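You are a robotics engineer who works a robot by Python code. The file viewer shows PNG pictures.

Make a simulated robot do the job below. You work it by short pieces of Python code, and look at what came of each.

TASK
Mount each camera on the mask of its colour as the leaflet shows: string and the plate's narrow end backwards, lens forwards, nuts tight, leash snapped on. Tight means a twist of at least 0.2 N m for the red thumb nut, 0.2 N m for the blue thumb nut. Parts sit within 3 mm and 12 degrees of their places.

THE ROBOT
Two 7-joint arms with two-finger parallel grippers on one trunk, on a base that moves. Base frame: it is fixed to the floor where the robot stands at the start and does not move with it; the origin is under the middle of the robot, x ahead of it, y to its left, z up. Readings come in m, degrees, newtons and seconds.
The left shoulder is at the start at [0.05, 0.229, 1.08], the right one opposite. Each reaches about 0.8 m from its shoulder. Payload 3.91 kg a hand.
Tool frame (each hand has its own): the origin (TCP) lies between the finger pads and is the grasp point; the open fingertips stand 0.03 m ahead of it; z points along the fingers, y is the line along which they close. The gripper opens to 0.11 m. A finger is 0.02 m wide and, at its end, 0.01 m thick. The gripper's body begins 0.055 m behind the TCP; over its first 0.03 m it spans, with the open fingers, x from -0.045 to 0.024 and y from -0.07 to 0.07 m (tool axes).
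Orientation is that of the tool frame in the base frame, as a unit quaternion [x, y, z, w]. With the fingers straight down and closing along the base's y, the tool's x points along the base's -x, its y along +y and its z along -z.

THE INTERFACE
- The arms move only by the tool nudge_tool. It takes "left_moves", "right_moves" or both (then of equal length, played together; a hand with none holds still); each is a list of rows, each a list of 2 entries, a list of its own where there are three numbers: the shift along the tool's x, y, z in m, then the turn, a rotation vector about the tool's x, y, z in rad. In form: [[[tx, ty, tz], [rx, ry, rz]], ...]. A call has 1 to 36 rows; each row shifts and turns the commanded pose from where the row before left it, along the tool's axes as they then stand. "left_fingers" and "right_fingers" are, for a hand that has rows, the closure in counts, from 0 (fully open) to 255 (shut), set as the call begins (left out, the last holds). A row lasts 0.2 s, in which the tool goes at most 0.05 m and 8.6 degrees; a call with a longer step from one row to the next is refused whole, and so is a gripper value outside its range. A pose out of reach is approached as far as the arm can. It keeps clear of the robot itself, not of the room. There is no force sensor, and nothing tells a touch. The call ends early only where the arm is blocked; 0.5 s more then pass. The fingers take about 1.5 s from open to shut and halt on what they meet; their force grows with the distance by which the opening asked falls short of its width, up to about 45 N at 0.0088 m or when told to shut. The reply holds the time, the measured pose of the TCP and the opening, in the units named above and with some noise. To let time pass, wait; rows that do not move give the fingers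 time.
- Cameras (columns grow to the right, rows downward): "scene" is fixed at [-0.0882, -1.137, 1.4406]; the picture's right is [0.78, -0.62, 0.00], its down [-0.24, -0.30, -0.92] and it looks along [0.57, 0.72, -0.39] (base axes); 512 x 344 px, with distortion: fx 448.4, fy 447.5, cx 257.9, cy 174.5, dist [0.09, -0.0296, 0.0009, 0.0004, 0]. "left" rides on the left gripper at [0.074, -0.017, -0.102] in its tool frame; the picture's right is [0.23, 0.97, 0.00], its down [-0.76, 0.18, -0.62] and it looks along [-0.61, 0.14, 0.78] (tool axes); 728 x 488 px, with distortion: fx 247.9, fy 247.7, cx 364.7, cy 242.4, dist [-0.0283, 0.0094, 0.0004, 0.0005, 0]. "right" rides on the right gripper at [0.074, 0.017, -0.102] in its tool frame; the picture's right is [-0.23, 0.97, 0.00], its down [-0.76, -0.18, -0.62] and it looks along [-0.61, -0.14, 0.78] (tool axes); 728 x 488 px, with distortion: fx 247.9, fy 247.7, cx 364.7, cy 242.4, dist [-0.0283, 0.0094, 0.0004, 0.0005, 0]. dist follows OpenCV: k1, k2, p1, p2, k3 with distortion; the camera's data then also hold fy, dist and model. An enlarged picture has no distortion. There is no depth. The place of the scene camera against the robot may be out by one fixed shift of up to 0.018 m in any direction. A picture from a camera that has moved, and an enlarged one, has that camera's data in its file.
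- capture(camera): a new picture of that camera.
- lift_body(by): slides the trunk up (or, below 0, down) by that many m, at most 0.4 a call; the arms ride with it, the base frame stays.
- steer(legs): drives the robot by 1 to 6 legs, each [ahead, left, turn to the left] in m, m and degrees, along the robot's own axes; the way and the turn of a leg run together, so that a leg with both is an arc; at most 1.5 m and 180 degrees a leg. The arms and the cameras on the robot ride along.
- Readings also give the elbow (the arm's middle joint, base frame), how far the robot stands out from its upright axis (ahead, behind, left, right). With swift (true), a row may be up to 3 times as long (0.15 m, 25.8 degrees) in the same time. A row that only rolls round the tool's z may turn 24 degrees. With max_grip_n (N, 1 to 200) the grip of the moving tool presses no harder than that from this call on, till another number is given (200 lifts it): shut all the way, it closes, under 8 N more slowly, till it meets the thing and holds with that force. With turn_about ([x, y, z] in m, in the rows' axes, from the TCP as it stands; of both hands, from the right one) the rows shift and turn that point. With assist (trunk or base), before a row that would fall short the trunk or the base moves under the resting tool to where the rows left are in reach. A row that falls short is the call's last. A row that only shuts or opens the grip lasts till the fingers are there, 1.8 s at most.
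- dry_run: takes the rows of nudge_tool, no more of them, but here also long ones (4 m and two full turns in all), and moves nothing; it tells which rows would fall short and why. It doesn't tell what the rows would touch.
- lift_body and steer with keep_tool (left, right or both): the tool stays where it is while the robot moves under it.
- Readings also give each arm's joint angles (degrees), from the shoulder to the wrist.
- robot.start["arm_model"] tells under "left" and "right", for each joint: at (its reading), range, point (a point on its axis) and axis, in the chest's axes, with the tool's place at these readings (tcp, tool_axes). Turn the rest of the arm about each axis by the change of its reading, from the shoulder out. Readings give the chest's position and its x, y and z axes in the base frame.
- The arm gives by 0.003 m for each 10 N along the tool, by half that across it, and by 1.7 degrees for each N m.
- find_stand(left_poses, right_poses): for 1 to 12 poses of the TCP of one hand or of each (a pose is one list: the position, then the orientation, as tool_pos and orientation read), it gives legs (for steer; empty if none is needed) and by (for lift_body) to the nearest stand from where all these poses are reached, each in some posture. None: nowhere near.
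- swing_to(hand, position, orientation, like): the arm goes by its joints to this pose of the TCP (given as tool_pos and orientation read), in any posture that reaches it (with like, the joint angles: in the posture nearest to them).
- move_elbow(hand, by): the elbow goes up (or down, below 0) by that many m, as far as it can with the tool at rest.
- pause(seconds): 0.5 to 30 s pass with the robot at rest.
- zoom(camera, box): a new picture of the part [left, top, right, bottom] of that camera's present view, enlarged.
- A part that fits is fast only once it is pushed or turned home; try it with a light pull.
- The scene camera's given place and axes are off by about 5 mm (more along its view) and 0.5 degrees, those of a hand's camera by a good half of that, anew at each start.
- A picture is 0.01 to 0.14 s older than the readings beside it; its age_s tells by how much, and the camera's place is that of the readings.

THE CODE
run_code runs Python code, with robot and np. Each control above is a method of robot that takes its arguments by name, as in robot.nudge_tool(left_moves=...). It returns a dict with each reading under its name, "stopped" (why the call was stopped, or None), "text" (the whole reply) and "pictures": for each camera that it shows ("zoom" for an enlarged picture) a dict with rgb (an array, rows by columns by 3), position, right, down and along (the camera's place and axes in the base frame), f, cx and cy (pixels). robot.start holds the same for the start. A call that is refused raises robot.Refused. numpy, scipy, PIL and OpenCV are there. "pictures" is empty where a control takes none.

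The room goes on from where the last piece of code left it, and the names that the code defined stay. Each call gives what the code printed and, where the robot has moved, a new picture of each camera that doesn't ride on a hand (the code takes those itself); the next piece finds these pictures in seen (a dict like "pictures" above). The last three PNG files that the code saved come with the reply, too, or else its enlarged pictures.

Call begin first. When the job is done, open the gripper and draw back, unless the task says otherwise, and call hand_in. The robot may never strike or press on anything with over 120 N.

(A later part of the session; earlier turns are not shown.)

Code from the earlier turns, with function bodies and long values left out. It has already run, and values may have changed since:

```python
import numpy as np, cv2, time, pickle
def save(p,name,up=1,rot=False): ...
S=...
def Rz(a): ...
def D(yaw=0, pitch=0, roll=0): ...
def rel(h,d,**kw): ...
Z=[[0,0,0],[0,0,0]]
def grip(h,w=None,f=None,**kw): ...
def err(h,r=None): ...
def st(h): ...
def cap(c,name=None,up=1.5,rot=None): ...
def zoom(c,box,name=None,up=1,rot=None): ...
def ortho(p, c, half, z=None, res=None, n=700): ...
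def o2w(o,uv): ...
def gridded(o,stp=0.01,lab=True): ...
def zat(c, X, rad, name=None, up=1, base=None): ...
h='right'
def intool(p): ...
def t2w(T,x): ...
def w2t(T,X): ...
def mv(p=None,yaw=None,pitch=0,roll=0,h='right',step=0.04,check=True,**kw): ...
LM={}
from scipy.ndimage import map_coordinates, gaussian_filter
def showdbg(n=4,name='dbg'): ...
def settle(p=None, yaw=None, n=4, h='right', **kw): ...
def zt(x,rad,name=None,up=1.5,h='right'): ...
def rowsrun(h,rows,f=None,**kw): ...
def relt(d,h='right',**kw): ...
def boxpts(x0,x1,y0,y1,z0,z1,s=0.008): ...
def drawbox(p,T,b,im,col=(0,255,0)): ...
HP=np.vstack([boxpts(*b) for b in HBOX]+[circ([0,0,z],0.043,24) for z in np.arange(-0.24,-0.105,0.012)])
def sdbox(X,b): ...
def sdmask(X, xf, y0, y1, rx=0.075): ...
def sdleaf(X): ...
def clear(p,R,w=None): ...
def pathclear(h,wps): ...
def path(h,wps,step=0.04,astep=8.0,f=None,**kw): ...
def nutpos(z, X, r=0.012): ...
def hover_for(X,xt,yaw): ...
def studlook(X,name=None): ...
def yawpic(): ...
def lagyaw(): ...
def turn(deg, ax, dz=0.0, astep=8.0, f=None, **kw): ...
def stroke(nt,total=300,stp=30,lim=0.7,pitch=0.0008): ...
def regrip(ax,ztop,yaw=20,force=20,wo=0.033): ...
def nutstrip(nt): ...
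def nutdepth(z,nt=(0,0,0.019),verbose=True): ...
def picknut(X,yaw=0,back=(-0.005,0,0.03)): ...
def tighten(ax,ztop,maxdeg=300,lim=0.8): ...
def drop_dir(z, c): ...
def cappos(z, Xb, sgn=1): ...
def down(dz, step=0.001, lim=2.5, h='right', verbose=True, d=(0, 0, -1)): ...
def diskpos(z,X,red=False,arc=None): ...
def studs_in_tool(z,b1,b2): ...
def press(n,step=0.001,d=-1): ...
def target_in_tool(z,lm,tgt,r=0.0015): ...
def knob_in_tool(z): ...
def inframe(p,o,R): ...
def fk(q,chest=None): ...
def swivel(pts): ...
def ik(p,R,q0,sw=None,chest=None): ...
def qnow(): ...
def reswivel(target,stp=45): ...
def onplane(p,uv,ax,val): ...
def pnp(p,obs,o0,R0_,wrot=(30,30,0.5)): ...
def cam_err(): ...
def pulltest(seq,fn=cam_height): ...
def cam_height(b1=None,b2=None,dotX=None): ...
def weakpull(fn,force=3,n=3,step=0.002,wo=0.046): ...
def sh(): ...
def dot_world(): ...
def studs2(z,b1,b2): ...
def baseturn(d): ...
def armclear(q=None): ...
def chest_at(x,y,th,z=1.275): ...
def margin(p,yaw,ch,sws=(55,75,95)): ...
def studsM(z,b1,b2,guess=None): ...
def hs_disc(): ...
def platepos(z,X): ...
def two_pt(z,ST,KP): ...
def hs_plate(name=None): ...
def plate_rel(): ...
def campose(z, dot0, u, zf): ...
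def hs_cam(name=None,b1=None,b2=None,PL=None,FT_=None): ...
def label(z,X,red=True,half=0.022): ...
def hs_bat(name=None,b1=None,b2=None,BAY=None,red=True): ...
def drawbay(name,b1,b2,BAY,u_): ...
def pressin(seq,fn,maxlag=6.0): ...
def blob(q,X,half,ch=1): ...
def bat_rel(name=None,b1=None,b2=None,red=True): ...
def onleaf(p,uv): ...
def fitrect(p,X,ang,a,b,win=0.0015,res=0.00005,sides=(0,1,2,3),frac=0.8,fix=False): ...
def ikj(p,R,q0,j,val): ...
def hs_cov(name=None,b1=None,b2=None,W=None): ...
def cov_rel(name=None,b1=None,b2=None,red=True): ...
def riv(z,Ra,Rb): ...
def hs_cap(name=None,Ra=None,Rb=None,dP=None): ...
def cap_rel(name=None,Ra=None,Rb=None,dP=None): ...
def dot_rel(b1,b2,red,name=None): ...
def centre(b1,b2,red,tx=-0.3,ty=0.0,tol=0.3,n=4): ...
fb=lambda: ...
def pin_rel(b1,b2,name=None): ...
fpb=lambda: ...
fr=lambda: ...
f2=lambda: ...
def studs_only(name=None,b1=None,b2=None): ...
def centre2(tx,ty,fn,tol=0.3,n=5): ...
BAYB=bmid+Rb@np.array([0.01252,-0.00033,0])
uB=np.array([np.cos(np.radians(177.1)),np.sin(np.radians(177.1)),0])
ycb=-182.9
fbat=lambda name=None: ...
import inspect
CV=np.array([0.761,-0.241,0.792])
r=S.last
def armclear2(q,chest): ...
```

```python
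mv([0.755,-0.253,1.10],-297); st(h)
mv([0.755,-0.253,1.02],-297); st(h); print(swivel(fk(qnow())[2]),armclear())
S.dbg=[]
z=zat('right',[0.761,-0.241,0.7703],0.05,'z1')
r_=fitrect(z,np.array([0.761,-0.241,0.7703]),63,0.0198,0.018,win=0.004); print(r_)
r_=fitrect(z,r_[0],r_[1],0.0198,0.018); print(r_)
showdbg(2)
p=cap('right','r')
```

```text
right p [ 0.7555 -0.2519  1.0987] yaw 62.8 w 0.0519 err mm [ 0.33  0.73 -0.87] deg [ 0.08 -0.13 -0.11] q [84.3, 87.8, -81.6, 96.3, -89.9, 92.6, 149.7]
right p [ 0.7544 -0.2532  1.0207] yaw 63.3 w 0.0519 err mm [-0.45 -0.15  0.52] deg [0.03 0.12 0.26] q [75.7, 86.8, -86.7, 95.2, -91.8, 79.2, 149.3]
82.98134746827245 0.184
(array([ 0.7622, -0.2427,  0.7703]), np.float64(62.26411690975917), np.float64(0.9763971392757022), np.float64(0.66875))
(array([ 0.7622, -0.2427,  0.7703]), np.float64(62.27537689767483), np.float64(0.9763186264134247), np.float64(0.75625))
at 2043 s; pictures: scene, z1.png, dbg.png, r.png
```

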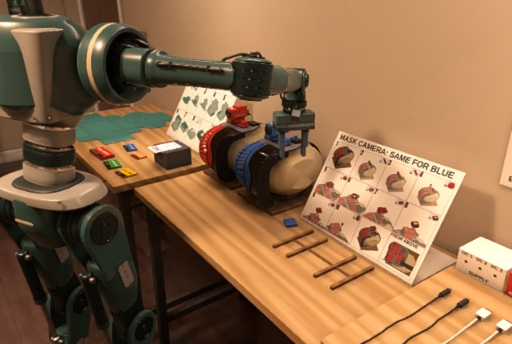

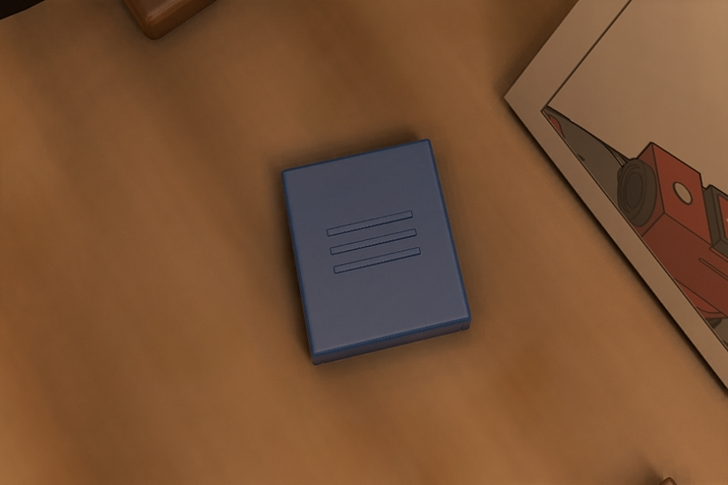

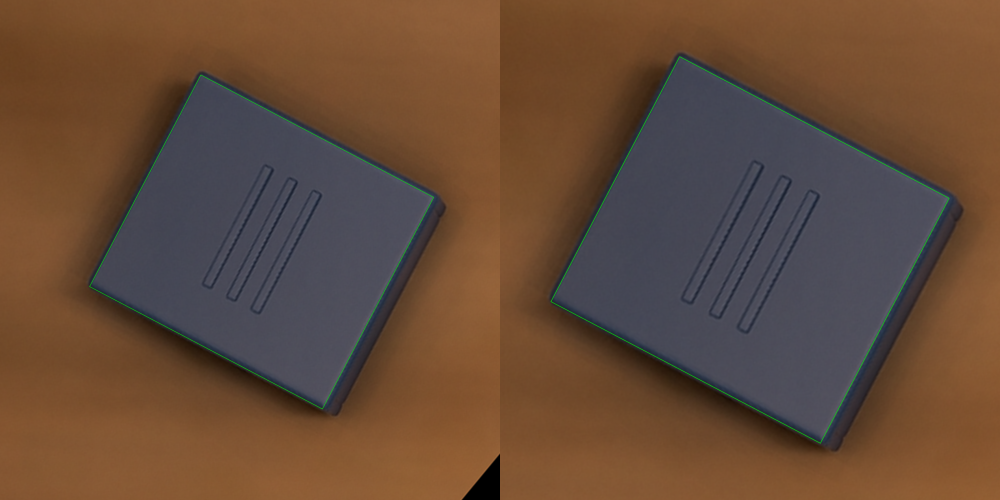

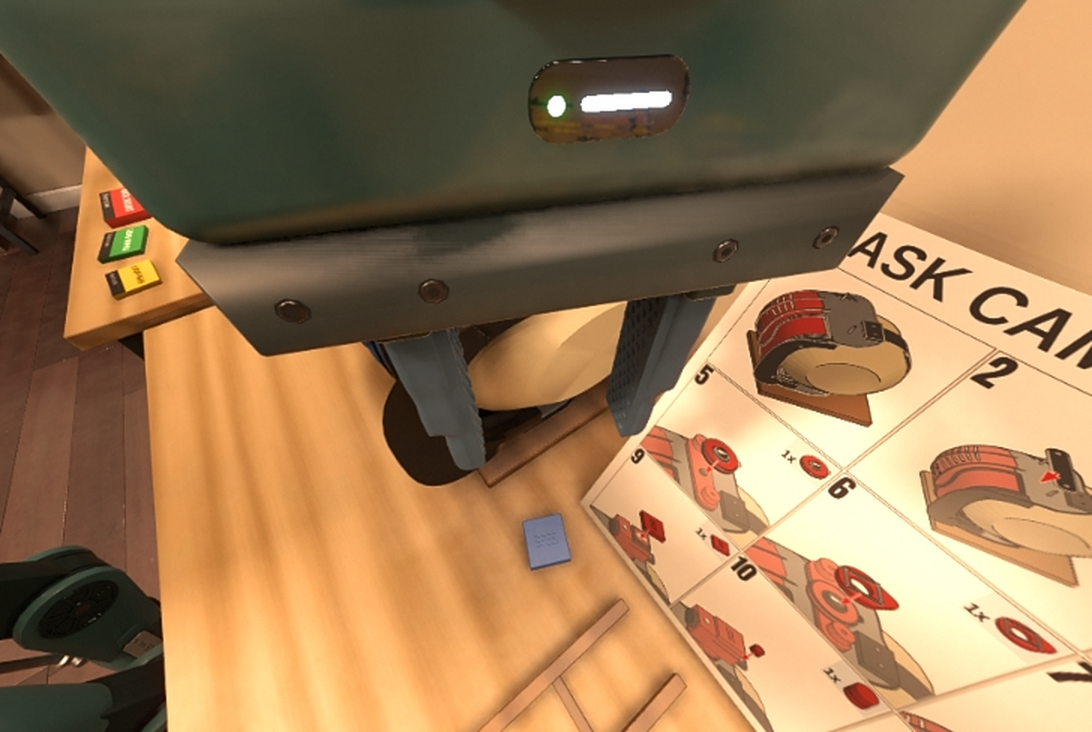

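```python
CB=r_[0].copy(); yb=62.3-360
for xo in (0,-0.002,-0.004):
    P=hover_for(CB,[xo,0,0],yb)
    print(xo,P.round(4),[(zz,round(float(clear(np.r_[P[:2],zz],D(yb),0.052)[0])*1000,1),clear(np.r_[P[:2],zz],D(yb),0.052)[1]) for zz in (1.0,0.95,0.9,0.85,0.82,0.792)])
print(HP.min(0),HP.max(0),len(HP))
Pw=t2w((np.r_[P[:2],0.792],D(yb)),HP) if False else (D(yb)@HP.T).T+np.r_[P[:2],0.792]
d1=sdmask(Pw,0.696,-0.18,-0.145,0.05); d2=sdleaf(Pw)
print(d1.min(),HP[d1.argmin()],Pw[d1.argmin()],d2.min(),HP[d2.argmin()],Pw[d2.argmin()])
```

```text
0 [ 0.7622 -0.2427  0.7703] [(1.0, 87.6, 'bvisor'), (0.95, 33.4, 'bvisor'), (0.9, 7.6, 'bvisor'), (0.85, 7.6, 'bvisor'), (0.82, 7.6, 'bvisor'), (0.792, 7.6, 'bvisor')]
-0.002 [ 0.7613 -0.2445  0.7703] [(1.0, 87.8, 'bvisor'), (0.95, 35.2, 'bvisor'), (0.9, 9.5, 'bvisor'), (0.85, 9.3, 'bvisor'), (0.82, 9.3, 'bvisor'), (0.792, 8.7, 'leaf')]
-0.004 [ 0.7603 -0.2463  0.7703] [(1.0, 88.1, 'bvisor'), (0.95, 37.0, 'bvisor'), (0.9, 11.3, 'bvisor'), (0.85, 11.1, 'bvisor'), (0.82, 11.1, 'bvisor'), (0.792, 9.4, 'leaf')]
[-0.046 -0.071 -0.24 ] [ 0.1    0.071 -0.055] 1424
0.011119584221458062 [-0.025  0.071 -0.11 ] [ 0.7091 -0.1911  0.902 ] 0.016994739594800974 [-0.025 -0.071 -0.055] [ 0.8348 -0.2571  0.847 ]
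at 2043 s; pictures: none, as the robot has not moved
```

```python
P=hover_for(CB,[-0.003,0,0],yb)
mv(np.r_[P[:2],0.97],yb); st(h)
for zz in (0.94,0.92,0.905,0.89,0.875,0.86,0.845):
    mv(np.r_[P[:2],zz],yb,step=0.01); e=err(h); print(zz,e[0].round(1),e[1].round(2),qnow().round(0),armclear())
    if np.linalg.norm(e[0])>3.5: break
S.dbg=[]
z=zat('right',CB,0.04)
r_=fitrect(z,CB,62.3,0.0198,0.018,win=0.003); r_=fitrect(z,r_[0],r_[1],0.0198,0.018); print(r_)
p=cap('right','r'); zoom('scene',[230,110,350,240],'s',up=2);
```

```text
right p [ 0.76   -0.2454  0.9705] yaw 62.5 w 0.0519 err mm [-0.64 -0.02  0.4 ] deg [-0.05  0.08  0.17] q [71.9, 82.7, -91.6, 91.4, -92.8, 70.6, 150.7]
0.94 [0.4 0.6 1.5] [-0.   -0.    0.18] [ 70.  81. -93.  90. -93.  68. 150.] 0.126
0.92 [1.6 0.4 0.6] [-0.    0.    0.19] [ 68.  80. -94.  88. -93.  64. 150.] 0.106
0.905 [-0.3  0.9  0.3] [-0.    0.    0.19] [ 66.  78. -95.  86. -93.  62. 150.] 0.092
0.89 [-0.3  0.5 -0.5] [-0.    0.    0.19] [ 65.  77. -95.  84. -93.  60. 150.] 0.079
0.875 [ 0.5 -0.1 -0.5] [ 0.09  0.05 -0.18] [ 63.  76. -96.  82. -93.  58. 150.] 0.067
0.86 [-0.4 -0.3  0.3] [ 0.09  0.05 -0.18] [ 62.  74. -96.  80. -92.  56. 149.] 0.055
0.845 [ 0.8  0.6 -1.2] [ 0.   -0.   -0.18] [ 60.  72. -96.  78. -92.  54. 149.] 0.043
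(array([ 0.7625, -0.2427,  0.7703]), np.float64(62.54479055045833), np.float64(0.9987258341575894), np.float64(0.64375))
at 2050 s; pictures: scene, r.png, s.png
```

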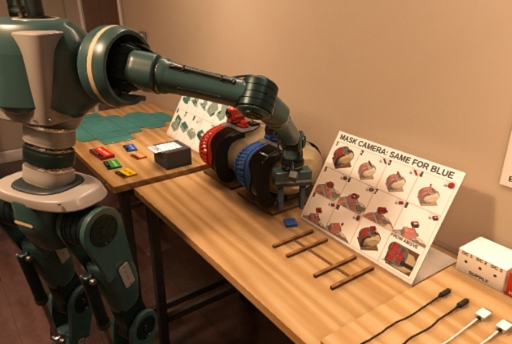

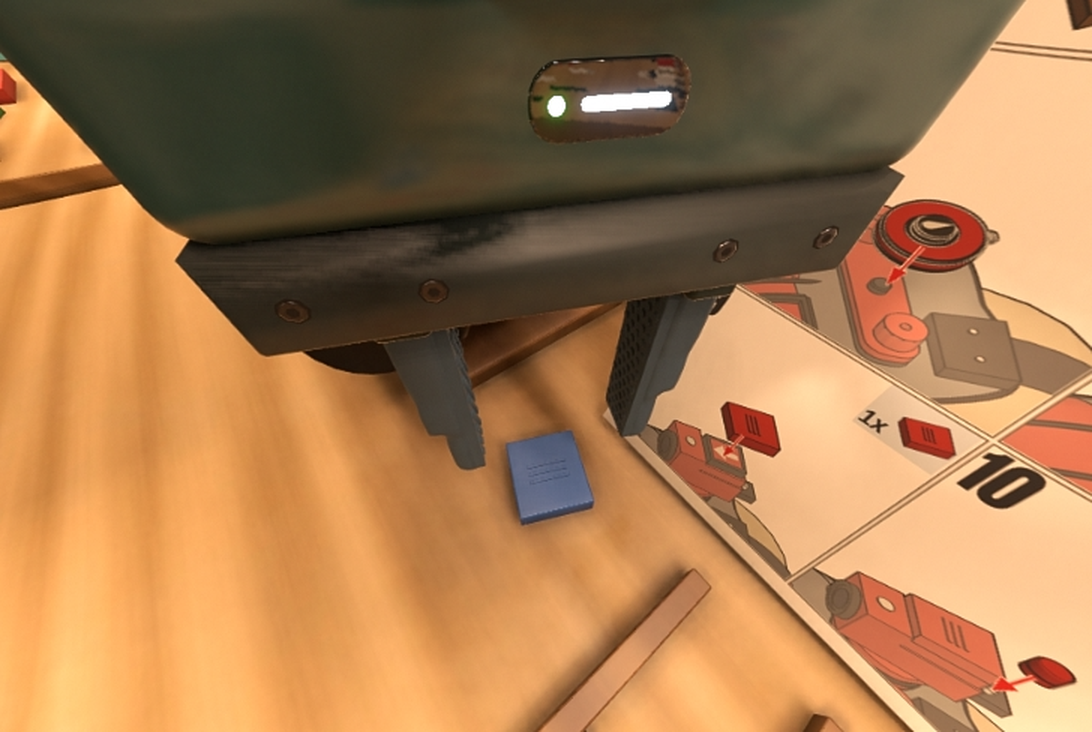

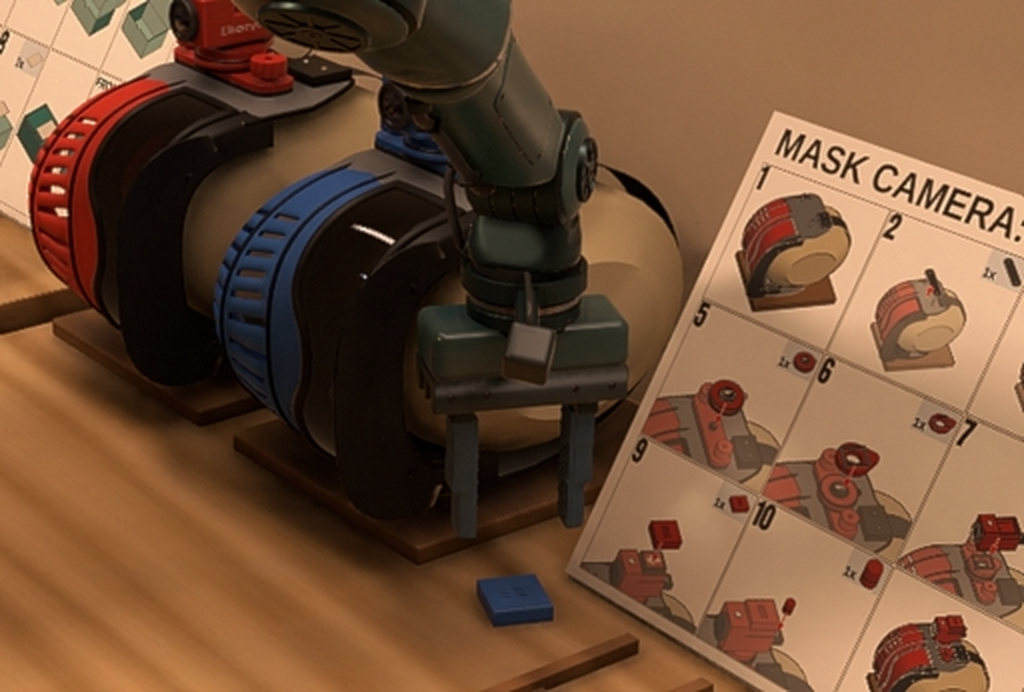

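```python
CB=r_[0].copy(); yb=r_[1]-360; P=hover_for(CB,[-0.0025,0,0],yb)
for zz in (0.83,0.818,0.808):
    mv(np.r_[P[:2],zz],yb,step=0.008); e=err(h); print(zz,e[0].round(1),e[1].round(2),qnow().round(0),armclear())
    if np.linalg.norm(e[0])>3.5: break
S.dbg=[]
z=zt([0,0,0.04],0.045,'z1'); q=intool(z)
X=w2t(z['T'],CB); print(X)
r2=fitrect(q,X,0,0.0198,0.018,win=0.002); r2=fitrect(q,r2[0],r2[1],0.0198,0.018); print(r2)
showdbg(2)
zoom('scene',[230,130,350,250],'s',up=2);
```

```text
0.83 [-0.5  1.1  0.7] [ 0.09  0.05 -0.03] [ 58.  71. -96.  76. -92.  52. 148.] 0.034
0.818 [ 1.   0.3 -0.4] [ 0.04  0.15 -0.03] [ 57.  69. -97.  74. -91.  51. 147.] 0.026
0.808 [-0.9  1.2  0.4] [ 0.04  0.15 -0.03] [ 56.  68. -97.  72. -91.  50. 147.] 0.021
[-0.002  -0.0005  0.0384]
(array([-0.0017, -0.0005,  0.0384]), np.float64(0.0372907449199687), np.float64(1.0011087150455285), np.float64(0.80625))
at 2053 s; pictures: scene, z1.png, dbg.png, s.png
```

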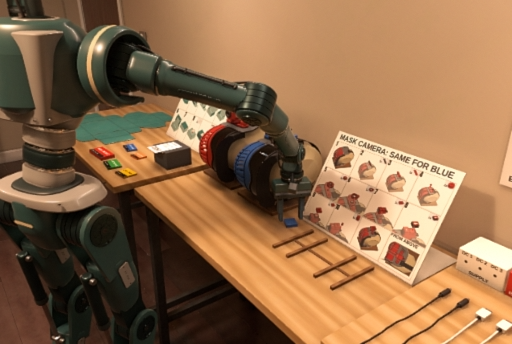

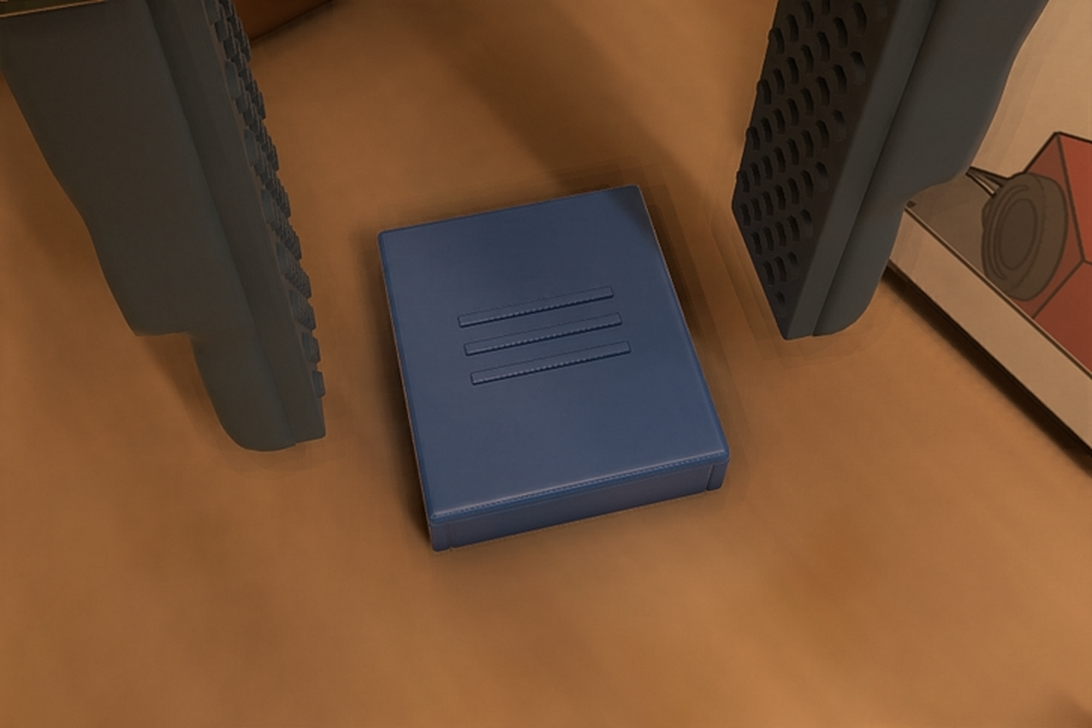

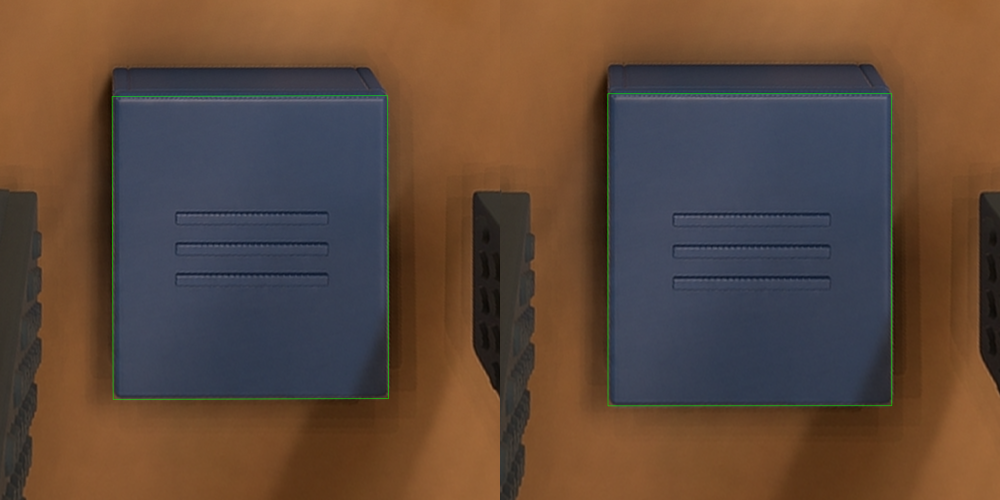

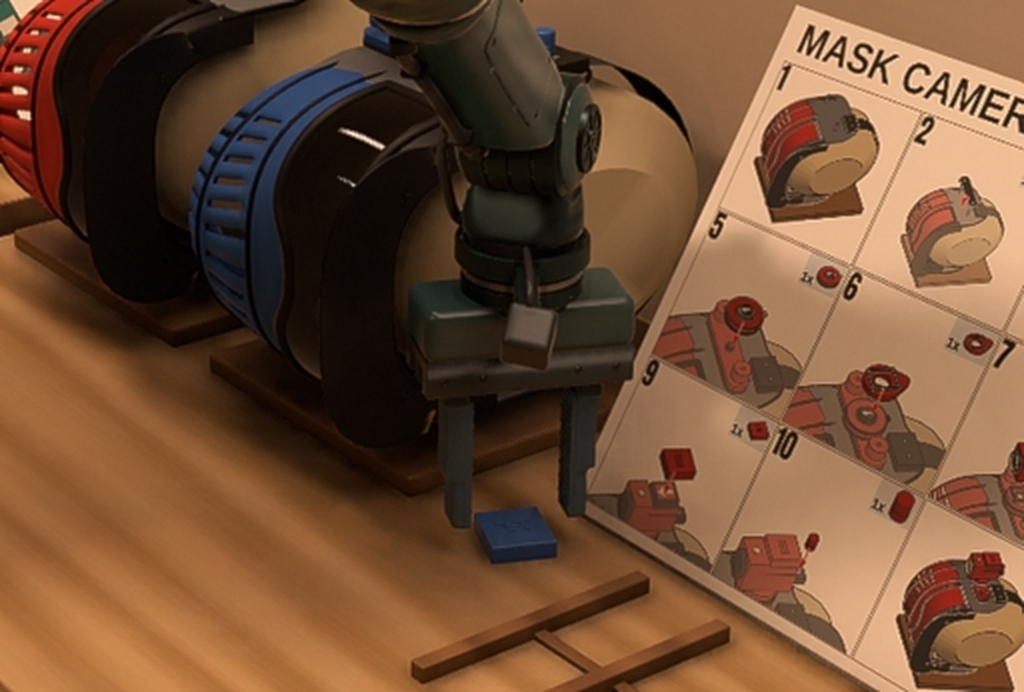

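```python
grip(h,0.046,max_grip_n=20)
relt([0,-0.0004,0])
S.free=False
for d in (0.006,0.005,0.003,0.002):
    rel(h,[0,0,-d]); print(S.cmd[h][0][2].round(4),err(h)[0].round(1),err(h)[1].round(2))
st(h)
print(grip(h,0.0,max_grip_n=25)); rowsrun(h,[Z,Z]); st(h)
rel(h,[0,0,0.004]); rel(h,[0,0,0.012],step=0.006); st(h); S.free=True; S.n[h]=2
S.dbg=[]
z=zt([0,0,0.03],0.04,'z1'); q=intool(z)
r2=fitrect(q,np.array([-0.0017,0,0.0218]),0,0.0198,0.018,win=0.002); r2=fitrect(q,r2[0],r2[1],0.0198,0.018); print(r2); showdbg(2)
```

```text
0.8021 [-0.1 -0.3  0.1] [ 0.03  0.14 -0.02]
0.7971 [-0.5 -0.9 -0.4] [0.25 0.   0.13]
0.7941 [-1.3  1.   0.1] [ 0.03  0.14 -0.02]
0.7921 [ 0.4  0.9 -0.1] [ 0.03  0.14 -0.02]
right p [ 0.762  -0.2441  0.792 ] yaw 62.5 w 0.0467 err mm [ 0.38  0.91 -0.06] deg [ 0.03  0.14 -0.02] q [54.0, 65.7, -96.7, 68.6, -89.6, 47.9, 145.1]
0.0354
right p [ 0.762  -0.2441  0.7919] yaw 62.5 w 0.0354 err mm [ 0.38  0.91 -0.16] deg [ 0.03  0.14 -0.02] q [54.0, 65.7, -96.7, 68.5, -89.6, 47.9, 145.1]
right p [ 0.7619 -0.2436  0.8084] yaw 62.5 w 0.0354 err mm [0.28 1.41 0.34] deg [ 0.03  0.14 -0.02] q [55.6, 67.8, -96.3, 71.6, -90.7, 49.8, 146.3]
(array([-0.0019, -0.    ,  0.0218]), np.float64(-0.039875285619583756), np.float64(0.9863236889484085), np.float64(0.65625))
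at 2060 s; pictures: scene, z1.png, dbg.png
```

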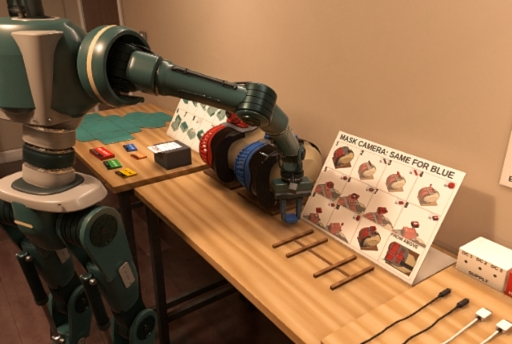

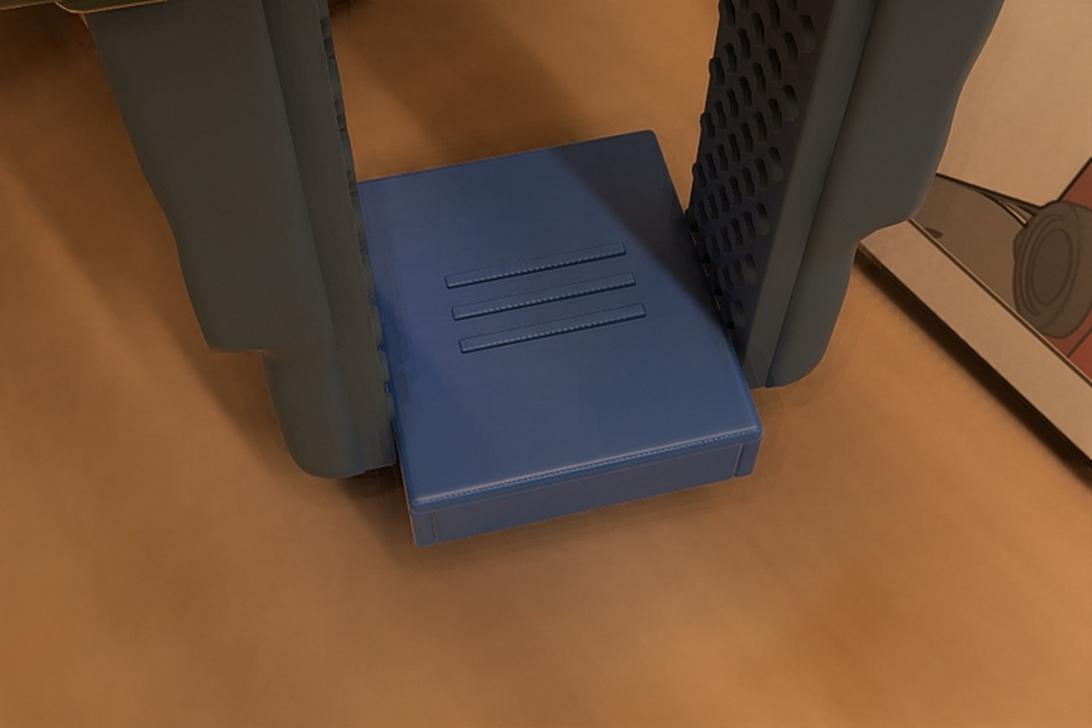

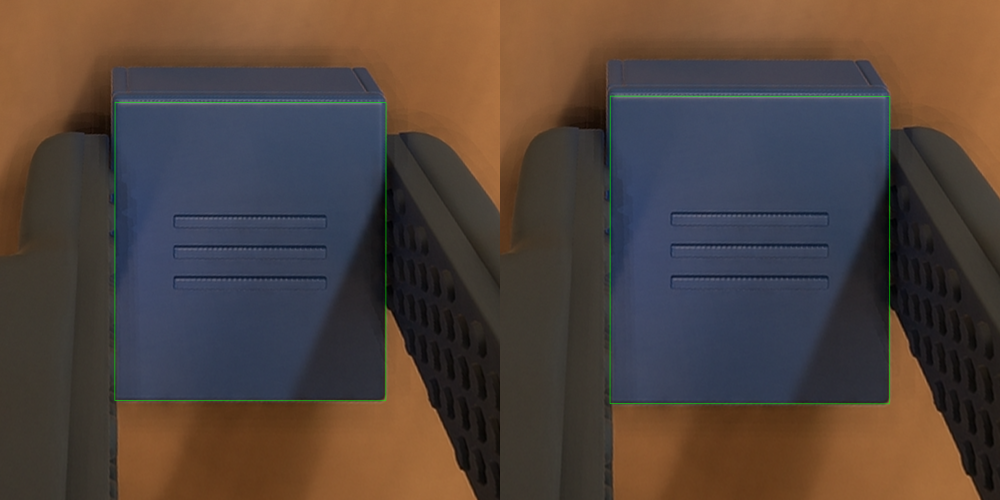

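```python
for zz in (0.83,0.86,0.89,0.92,0.96):
    mv(np.r_[S.cmd[h][0][:2],zz],yb,step=0.012); e=err(h); print(zz,e[0].round(1),qnow().round(0),armclear())
    assert np.linalg.norm(e[0])<4
mv([0.76,-0.25,1.05],yb); mv([0.76,-0.25,1.15],yb+30); st(h)
mv([0.76,-0.23,1.15],-198); st(h); print(swivel(fk(qnow())[2]))
baseturn(15.6); print(S.yaw)
mv([0.868,-0.0715,1.14],ycb); st(h); print(swivel(fk(qnow())[2]),armclear())
p=cap('right','r')
```

```text
0.83 [0.6 0.5 0. ] [ 58.  71. -96.  76. -92.  52. 148.] 0.034
0.86 [-0.6  0.3 -0.2] [ 60.  74. -94.  80. -93.  56. 149.] 0.055
0.89 [-0.1  0.1  0.8] [ 63.  77. -92.  84. -93.  61. 150.] 0.08
0.92 [0.2 0.1 0. ] [ 65.  80. -90.  87. -94.  65. 150.] 0.106
0.96 [-0.5 -0.6 -0.1] [ 68.  82. -88.  91. -93.  71. 150.] 0.136
right p [ 0.7585 -0.2502  1.1504] yaw 92.3 w 0.0354 err mm [-1.33 -0.18  0.36] deg [ 0.15 -0.14 -0.25] q [83.0, 85.5, -69.9, 94.0, -89.5, 102.8, 120.2]
right p [ 0.761  -0.2292  1.1507] yaw 161.8 w 0.0354 err mm [0.9  0.72 0.63] deg [ 0.05 -0.32 -0.17] q [80.5, 83.4, -67.1, 95.4, -89.8, 103.3, 54.0]
100.10173955950275
steer None [0.1954, 0.0614, 39.6]
right p [ 0.8186 -0.0681  1.1508] yaw 177.4 w 0.0354 err mm [0. 0. 0.] deg [0. 0. 0.] q [80.6, 83.4, -67.1, 95.4, -89.8, 103.3, 54.0]
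-182.41895624204759
right p [ 0.8678 -0.0709  1.1389] yaw 177.5 w 0.0354 err mm [-0.1   0.3  -0.55] deg [ 0.11 -0.06  0.19] q [80.4, 77.1, -67.3, 81.6, -94.1, 102.6, 45.7]
101.64652415160882 0.208
at 2072 s; pictures: scene, r.png
```

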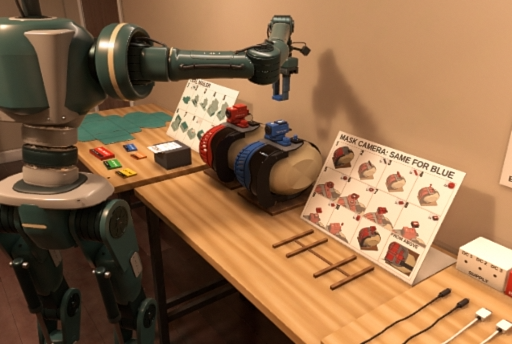

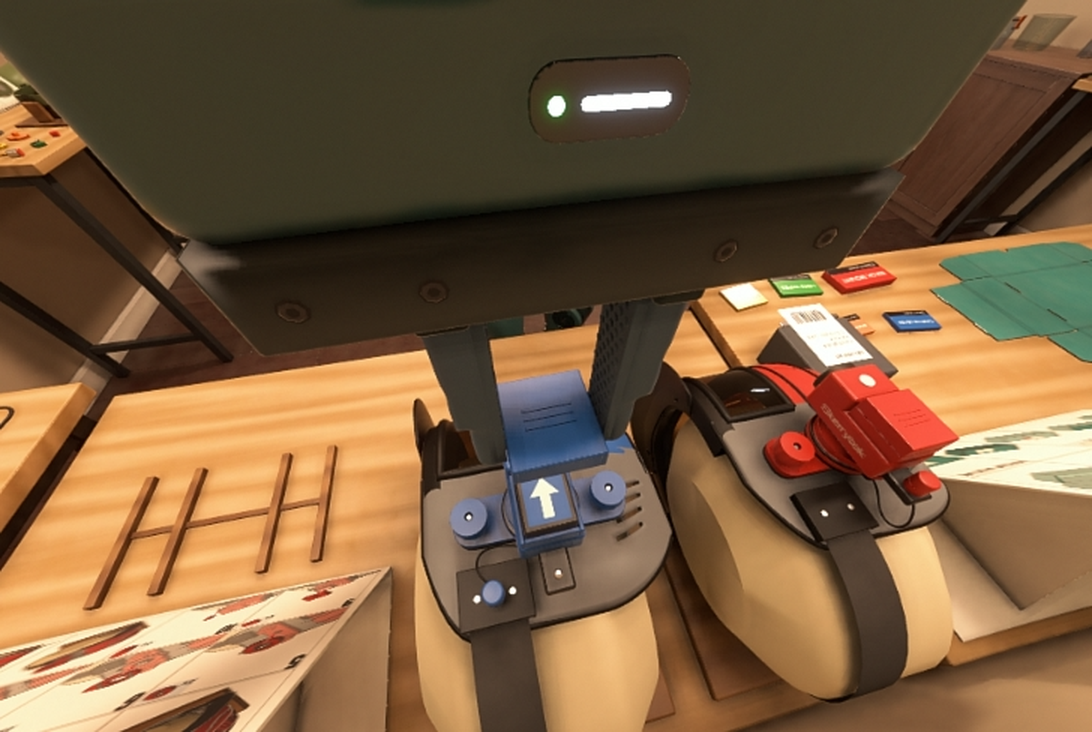

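```python
mv([0.870,-0.0715,1.085],ycb); settle(); st(h)
S.dbg=[]
z=zt([0,0,0.026],0.032); q=intool(z)
o=ortho(q,np.array([-0.0018,0,0.0218]),0.028,res=0.00006); save(gridded(o,0.005),'o1.png')
o2=ortho(q,np.array([-0.0018,0,0.0322]),0.028,res=0.00006); save(gridded(o2,0.005),'o2.png')
def prof(q,zz,x0,x1,yh=0.008):
    o=ortho(q,np.array([(x0+x1)/2,0,zz]),((x1-x0)/2,yh),res=0.00005); g=o['rgb'].astype(float).mean(1); xs=np.array([o2w(o,(0,k))[0] for k in range(len(g))]); d=np.linalg.norm(np.gradient(gaussian_filter(g,(1,0)),axis=0),axis=1)
    pk=[k for k in range(2,len(d)-2) if d[k]==d[max(0,k-4):k+5].max() and d[k]>0.15*d.max()]
    return [(round(xs[k]*1000,2),round(d[k],1)) for k in pk]
print('front',prof(q,0.0218,-0.025,-0.018)); print('ribs',prof(q,0.0213,-0.009,0.006)); print('rear top',prof(q,0.0218,0.014,0.021)); print('rear bottom',prof(q,0.0322,0.014,0.021))
CVT=np.array([-0.0018,0,0.0322]); WB=BAYB+[0,0,0.0101]
fcv=lambda name=None: hs_cov(name,LM['b1'],LM['b2'],WB)
print(fcv().round(2)); drawbay('bay',LM['b1'],LM['b2'],BAYB,uB)
```

```text
right p [ 0.8688 -0.0729  1.0863] yaw 177.0 w 0.0354 err mm [-0.95 -1.23  1.05] deg [-0.11  0.    0.02] q [73.9, 78.0, -69.4, 82.1, -94.0, 94.5, 46.0]
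front [(np.float64(-21.28), np.float64(25.0)), (np.float64(-21.52), np.float64(24.1)), (np.float64(-22.12), np.float64(15.8)), (np.float64(-22.88), np.float64(12.4))]
ribs [(np.float64(3.18), np.float64(21.5)), (np.float64(2.88), np.float64(13.0)), (np.float64(1.53), np.float64(6.6)), (np.float64(-0.82), np.float64(25.8)), (np.float64(-1.27), np.float64(14.3)), (np.float64(-2.47), np.float64(7.6)), (np.float64(-4.82), np.float64(28.2)), (np.float64(-5.28), np.float64(15.2)), (np.float64(-6.48), np.float64(6.8))]
rear top [(np.float64(19.02), np.float64(6.2)), (np.float64(18.48), np.float64(5.6)), (np.float64(18.08), np.float64(11.2)), (np.float64(17.58), np.float64(13.6))]
rear bottom [(np.float64(20.52), np.float64(2.0)), (np.float64(20.23), np.float64(2.5)), (np.float64(19.48), np.float64(2.0)), (np.float64(18.58), np.float64(6.8)), (np.float64(18.18), np.float64(13.3)), (np.float64(14.63), np.float64(6.0))]
[  1.67  -1.55  25.95   1.   -89.73  -1.95  -0.06  99.71]
at 2076 s; pictures: scene, o1.png, o2.png, bay.png
```

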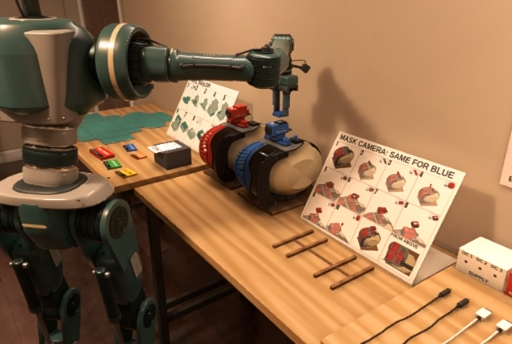

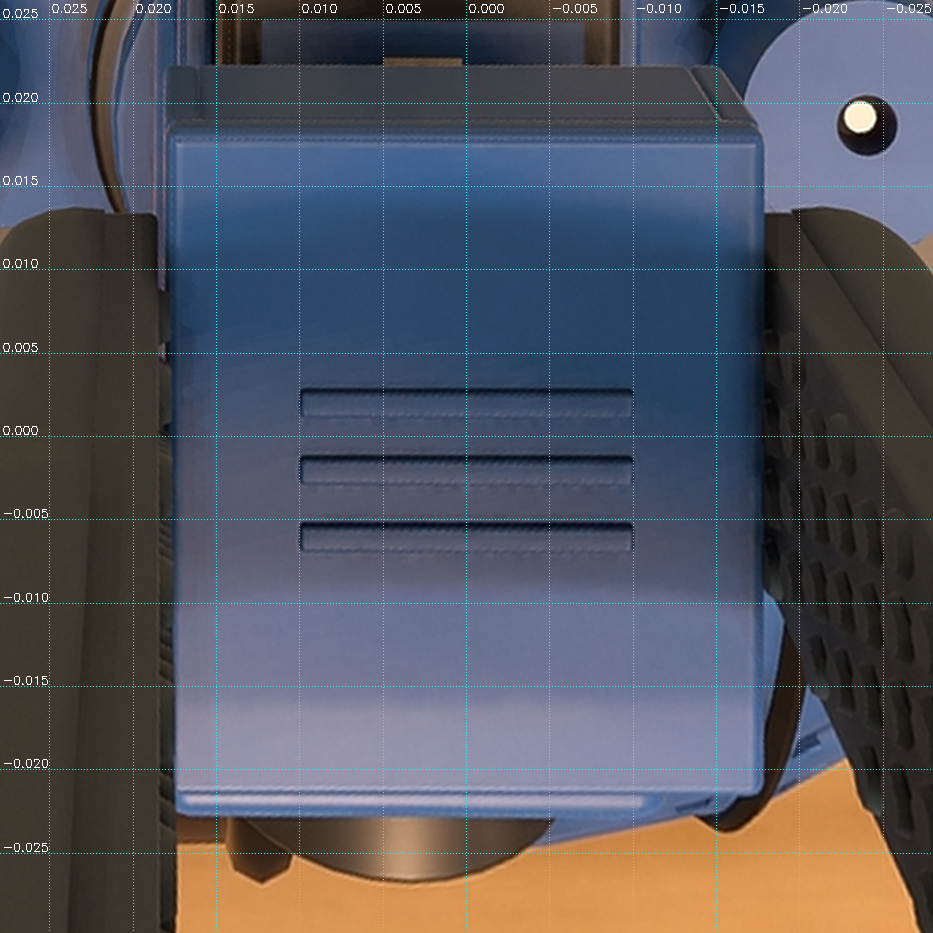

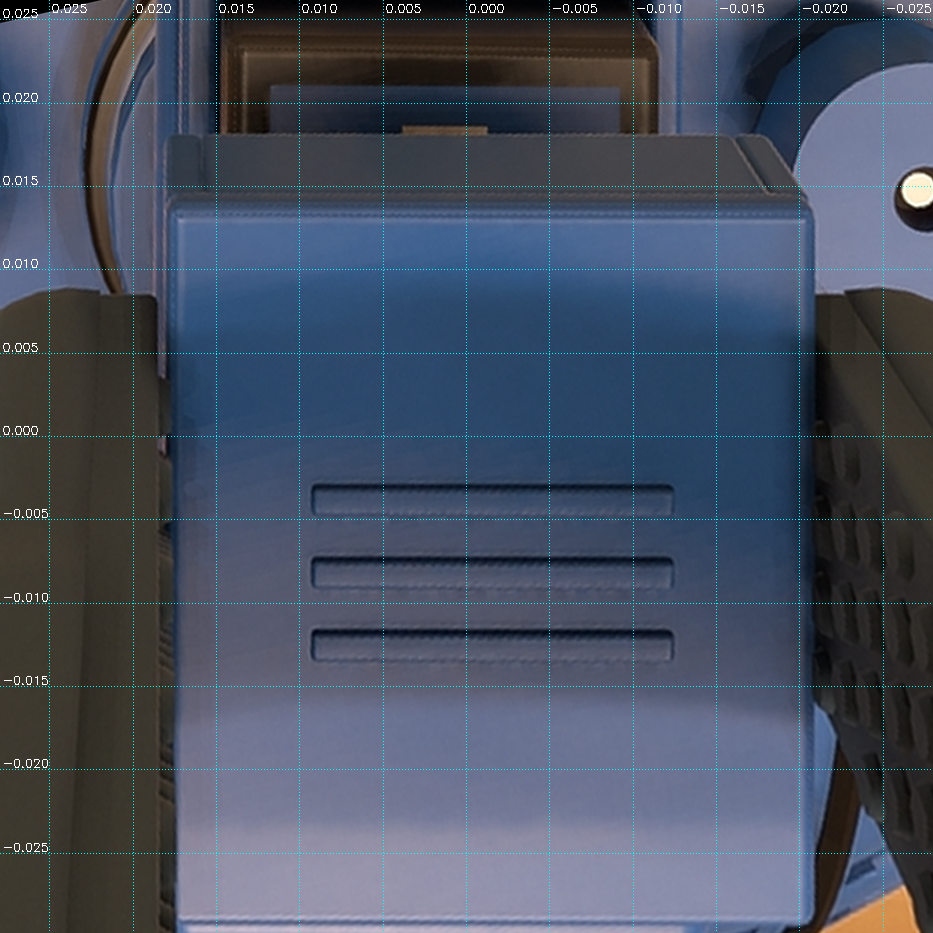

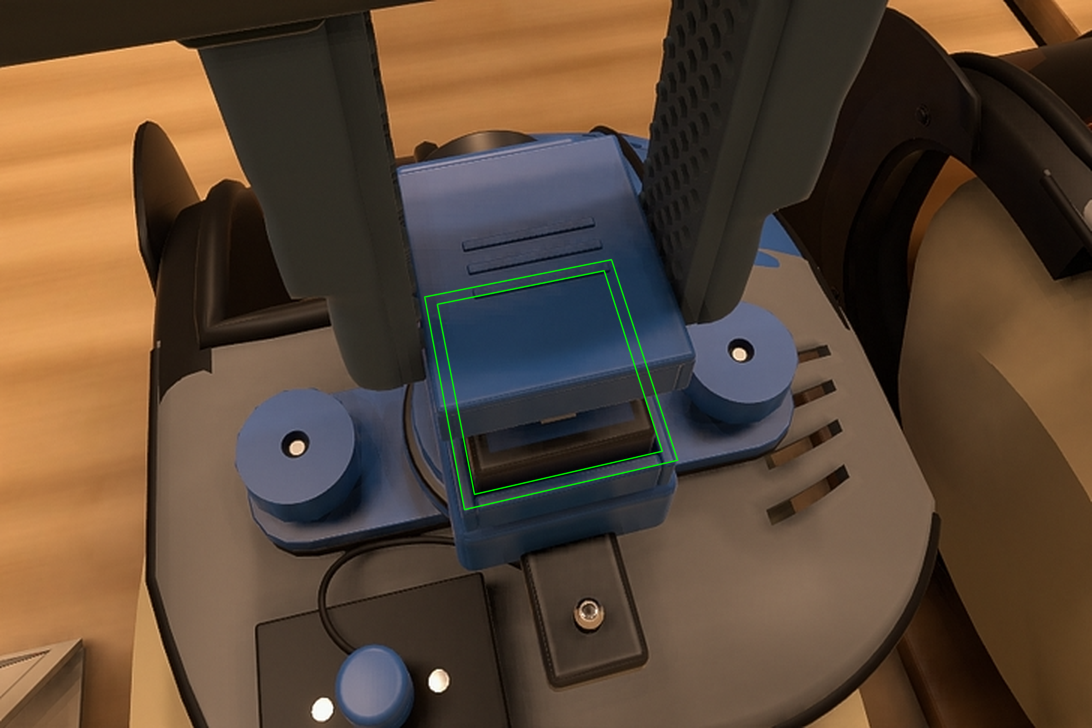

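```python
CVT=np.array([-0.0017,0,0.0322])
d=D(ycb).T@(LM['b2']-LM['b1']); print('stud angle wanted',np.degrees(np.arctan2(d[1],d[0])))
def servo(fn,zt_,tol=0.25,n=5):
    for i in range(n):
        e=fn(); print(e.round(2))
        if np.hypot(e[0],e[1])<tol and abs(e[2]-zt_)<1.0: break
        relt([e[0]/1000*0.9,e[1]/1000*0.9,(e[2]-zt_)/1000 if abs(e[2]-zt_)>=1.0 else 0])
    return e
e=servo(fcv,12)
e=servo(fcv,7.5)
st(h); drawbay('bay',LM['b1'],LM['b2'],BAYB,uB)
```

```text
stud angle wanted 90.4454243972671
[  1.57  -1.55  25.95   1.   -89.73  -1.96  -0.02  99.85]
[ -0.73  -0.12  11.27   1.   -89.79  -1.72  -0.22  98.75]
[  0.23   0.43  11.29   1.   -89.69  -1.72  -0.24  98.74]
[ -0.53  -0.46  11.2    1.   -89.78  -1.74  -0.23  98.71]
[  0.2    0.52  11.33   1.   -89.67  -1.72  -0.2   98.71]
[ -0.59  -0.52  11.11   1.   -89.75  -1.74  -0.23  98.71]
[  0.23   0.31   7.83   1.   -89.72  -1.73  -0.22  98.71]
[  0.03   0.04   7.44   1.   -89.74  -1.75  -0.23  98.75]
right p [ 0.8687 -0.0717  1.0678] yaw 177.0 w 0.0354 err mm [-1.06 -0.9   0.37] deg [-0.05  0.    0.05] q [71.9, 77.6, -70.1, 81.6, -94.2, 91.7, 46.0]
at 2080 s; pictures: scene, bay.png
```

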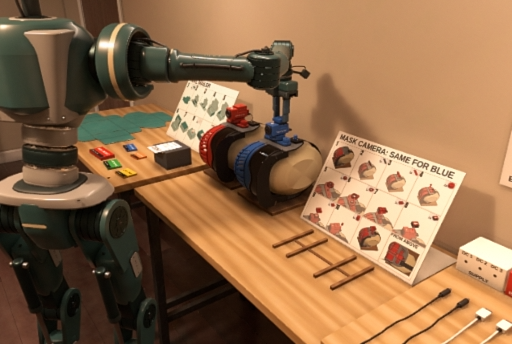

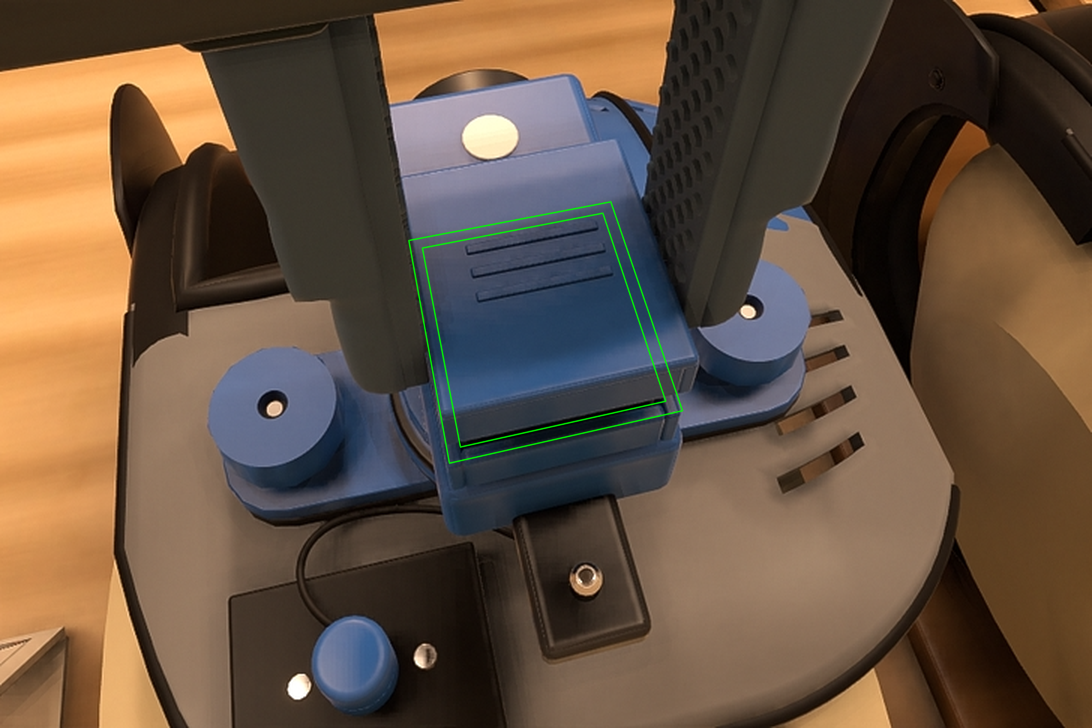

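```python
S.free=False
pressin([-1.5,-1,-1,-1,-1,-1,-1,-1,-1],fcv,maxlag=2.5)
drawbay('bay',LM['b1'],LM['b2'],BAYB,uB)
```

```text
cmd 1065.9 read 1065.9 lag -0.0 [  0.05   0.16   6.28   1.   -89.72  -1.72  -0.23  98.71]
cmd 1064.9 read 1064.2 lag -0.7 [  0.1    0.17   5.01   1.   -89.72  -1.73  -0.22  98.69]
cmd 1063.9 read 1063.8 lag -0.1 [  0.08   0.14   3.88   1.   -89.72  -1.75  -0.23  98.73]
cmd 1062.9 read 1062.1 lag -0.8 [  0.1    0.1    2.78   1.   -89.72  -1.73  -0.23  98.71]
cmd 1061.9 read 1062.0 lag 0.1 [  0.13   0.09   1.8    1.   -89.72  -1.73  -0.23  98.73]
cmd 1060.9 read 1061.1 lag 0.2 [  0.1    0.07   0.71   1.   -89.72  -1.75  -0.21  98.74]
cmd 1059.9 read 1058.6 lag -1.3 [  0.08   0.04  -0.32   1.   -89.73  -1.74  -0.24  98.74]
cmd 1058.9 read 1058.4 lag -0.5 [  0.02   0.13  -1.07   1.   -89.71  -1.77  -0.21  98.82]
cmd 1057.9 read 1058.5 lag 0.6 [  0.2   -0.16  -0.86   1.   -89.73  -1.73  -0.23  98.73]
at 2084 s; pictures: scene, bay.png
```

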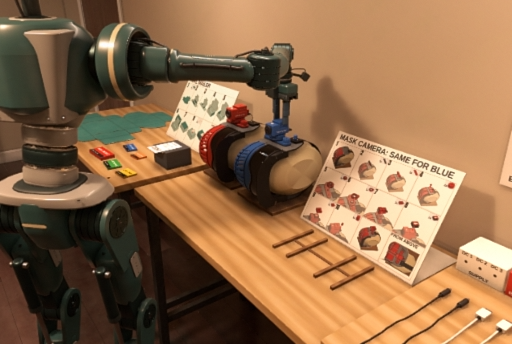

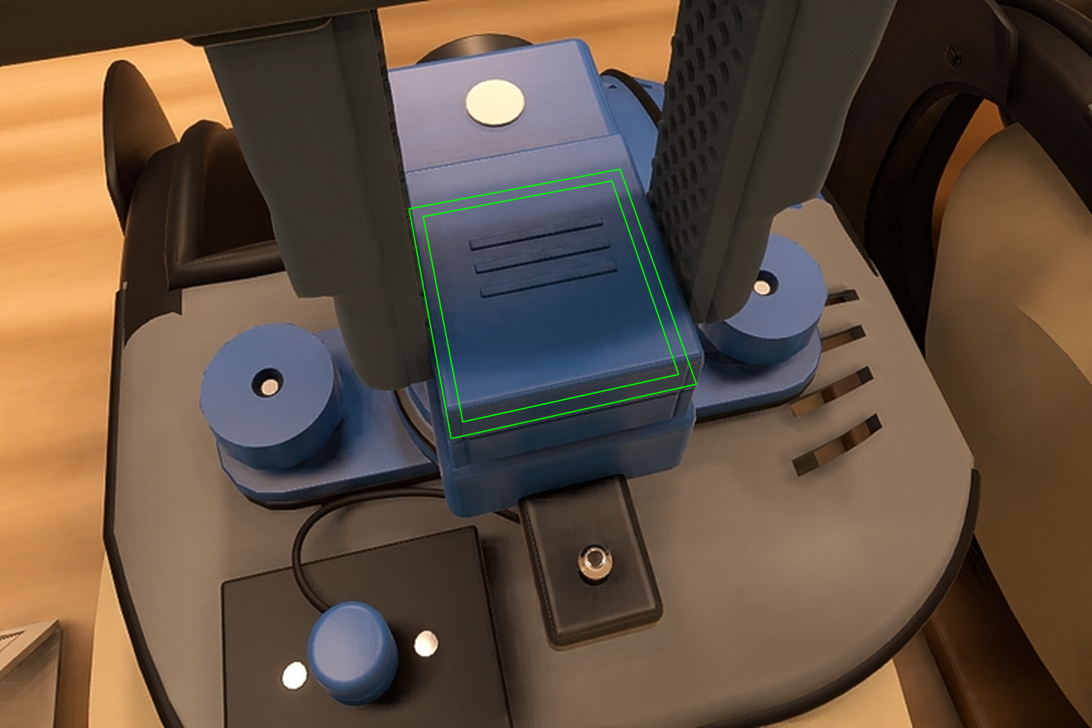

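```python
pressin([-1,-1,-0.7],fcv,maxlag=3.2)
pressin([1.5,1.5],fcv,maxlag=9)
fcr=lambda name=None: cov_rel(name,LM['b1'],LM['b2'],False)
print(grip(h,0.046,max_grip_n=20)); rowsrun(h,[Z,Z]); print(fcr().round(2))
weakpull(fcr,force=1.2,n=3)
print(grip(h,0.046)); rowsrun(h,[Z,Z]); grip(h,0.046,max_grip_n=20); print(fcr('z1').round(2)); st(h)
```

```text
cmd 1056.9 read 1058.5 lag 1.6 [  0.21  -0.15  -0.92   1.   -89.72  -1.74  -0.24  98.72]
cmd 1055.9 read 1058.5 lag 2.6 [  0.18  -0.13  -0.9    1.   -89.72  -1.74  -0.22  98.73]
cmd 1055.2 read 1058.5 lag 3.3 [  0.13  -0.12  -0.86   1.   -89.72  -1.75  -0.2   98.76]
cmd 1056.7 read 1058.5 lag 1.8 [  0.19  -0.13  -0.89   1.   -89.71  -1.76  -0.24  98.72]
cmd 1058.2 read 1058.5 lag 0.3 [  0.18  -0.16  -0.88   1.   -89.72  -1.75  -0.22  98.74]
0.0462
[ 69.36   1.    17.18  13.12   9.12 -22.51  -0.11   5.03]
before [ 70.41   0.88  17.38  13.32   9.27 -22.59  -0.44   5.06]
0.0362
cmd 1060.2 lag -3.1 w 0.0362 [ 69.07   1.    16.88  12.88   8.88 -22.65   0.03   4.99]
cmd 1062.2 lag -2.1 w 0.0359 [ 71.65   1.    16.88  12.88   8.82 -22.66  -0.31   5.  ]
cmd 1064.2 lag -2.9 w 0.0359 [ 72.85   0.82  16.88  12.88   8.88 -22.64  -0.28   5.  ]
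0.046
[ 73.48   0.83  17.27  13.28   9.32 -21.95   0.14   4.97]
right p [ 0.8711 -0.0718  1.0644] yaw 177.0 w 0.046 err mm [ 1.34 -1.    0.17] deg [ 0.29 -0.12  0.05] q [71.2, 77.8, -70.0, 81.7, -94.0, 90.8, 45.8]
at 2093 s; pictures: scene, z1.png
```

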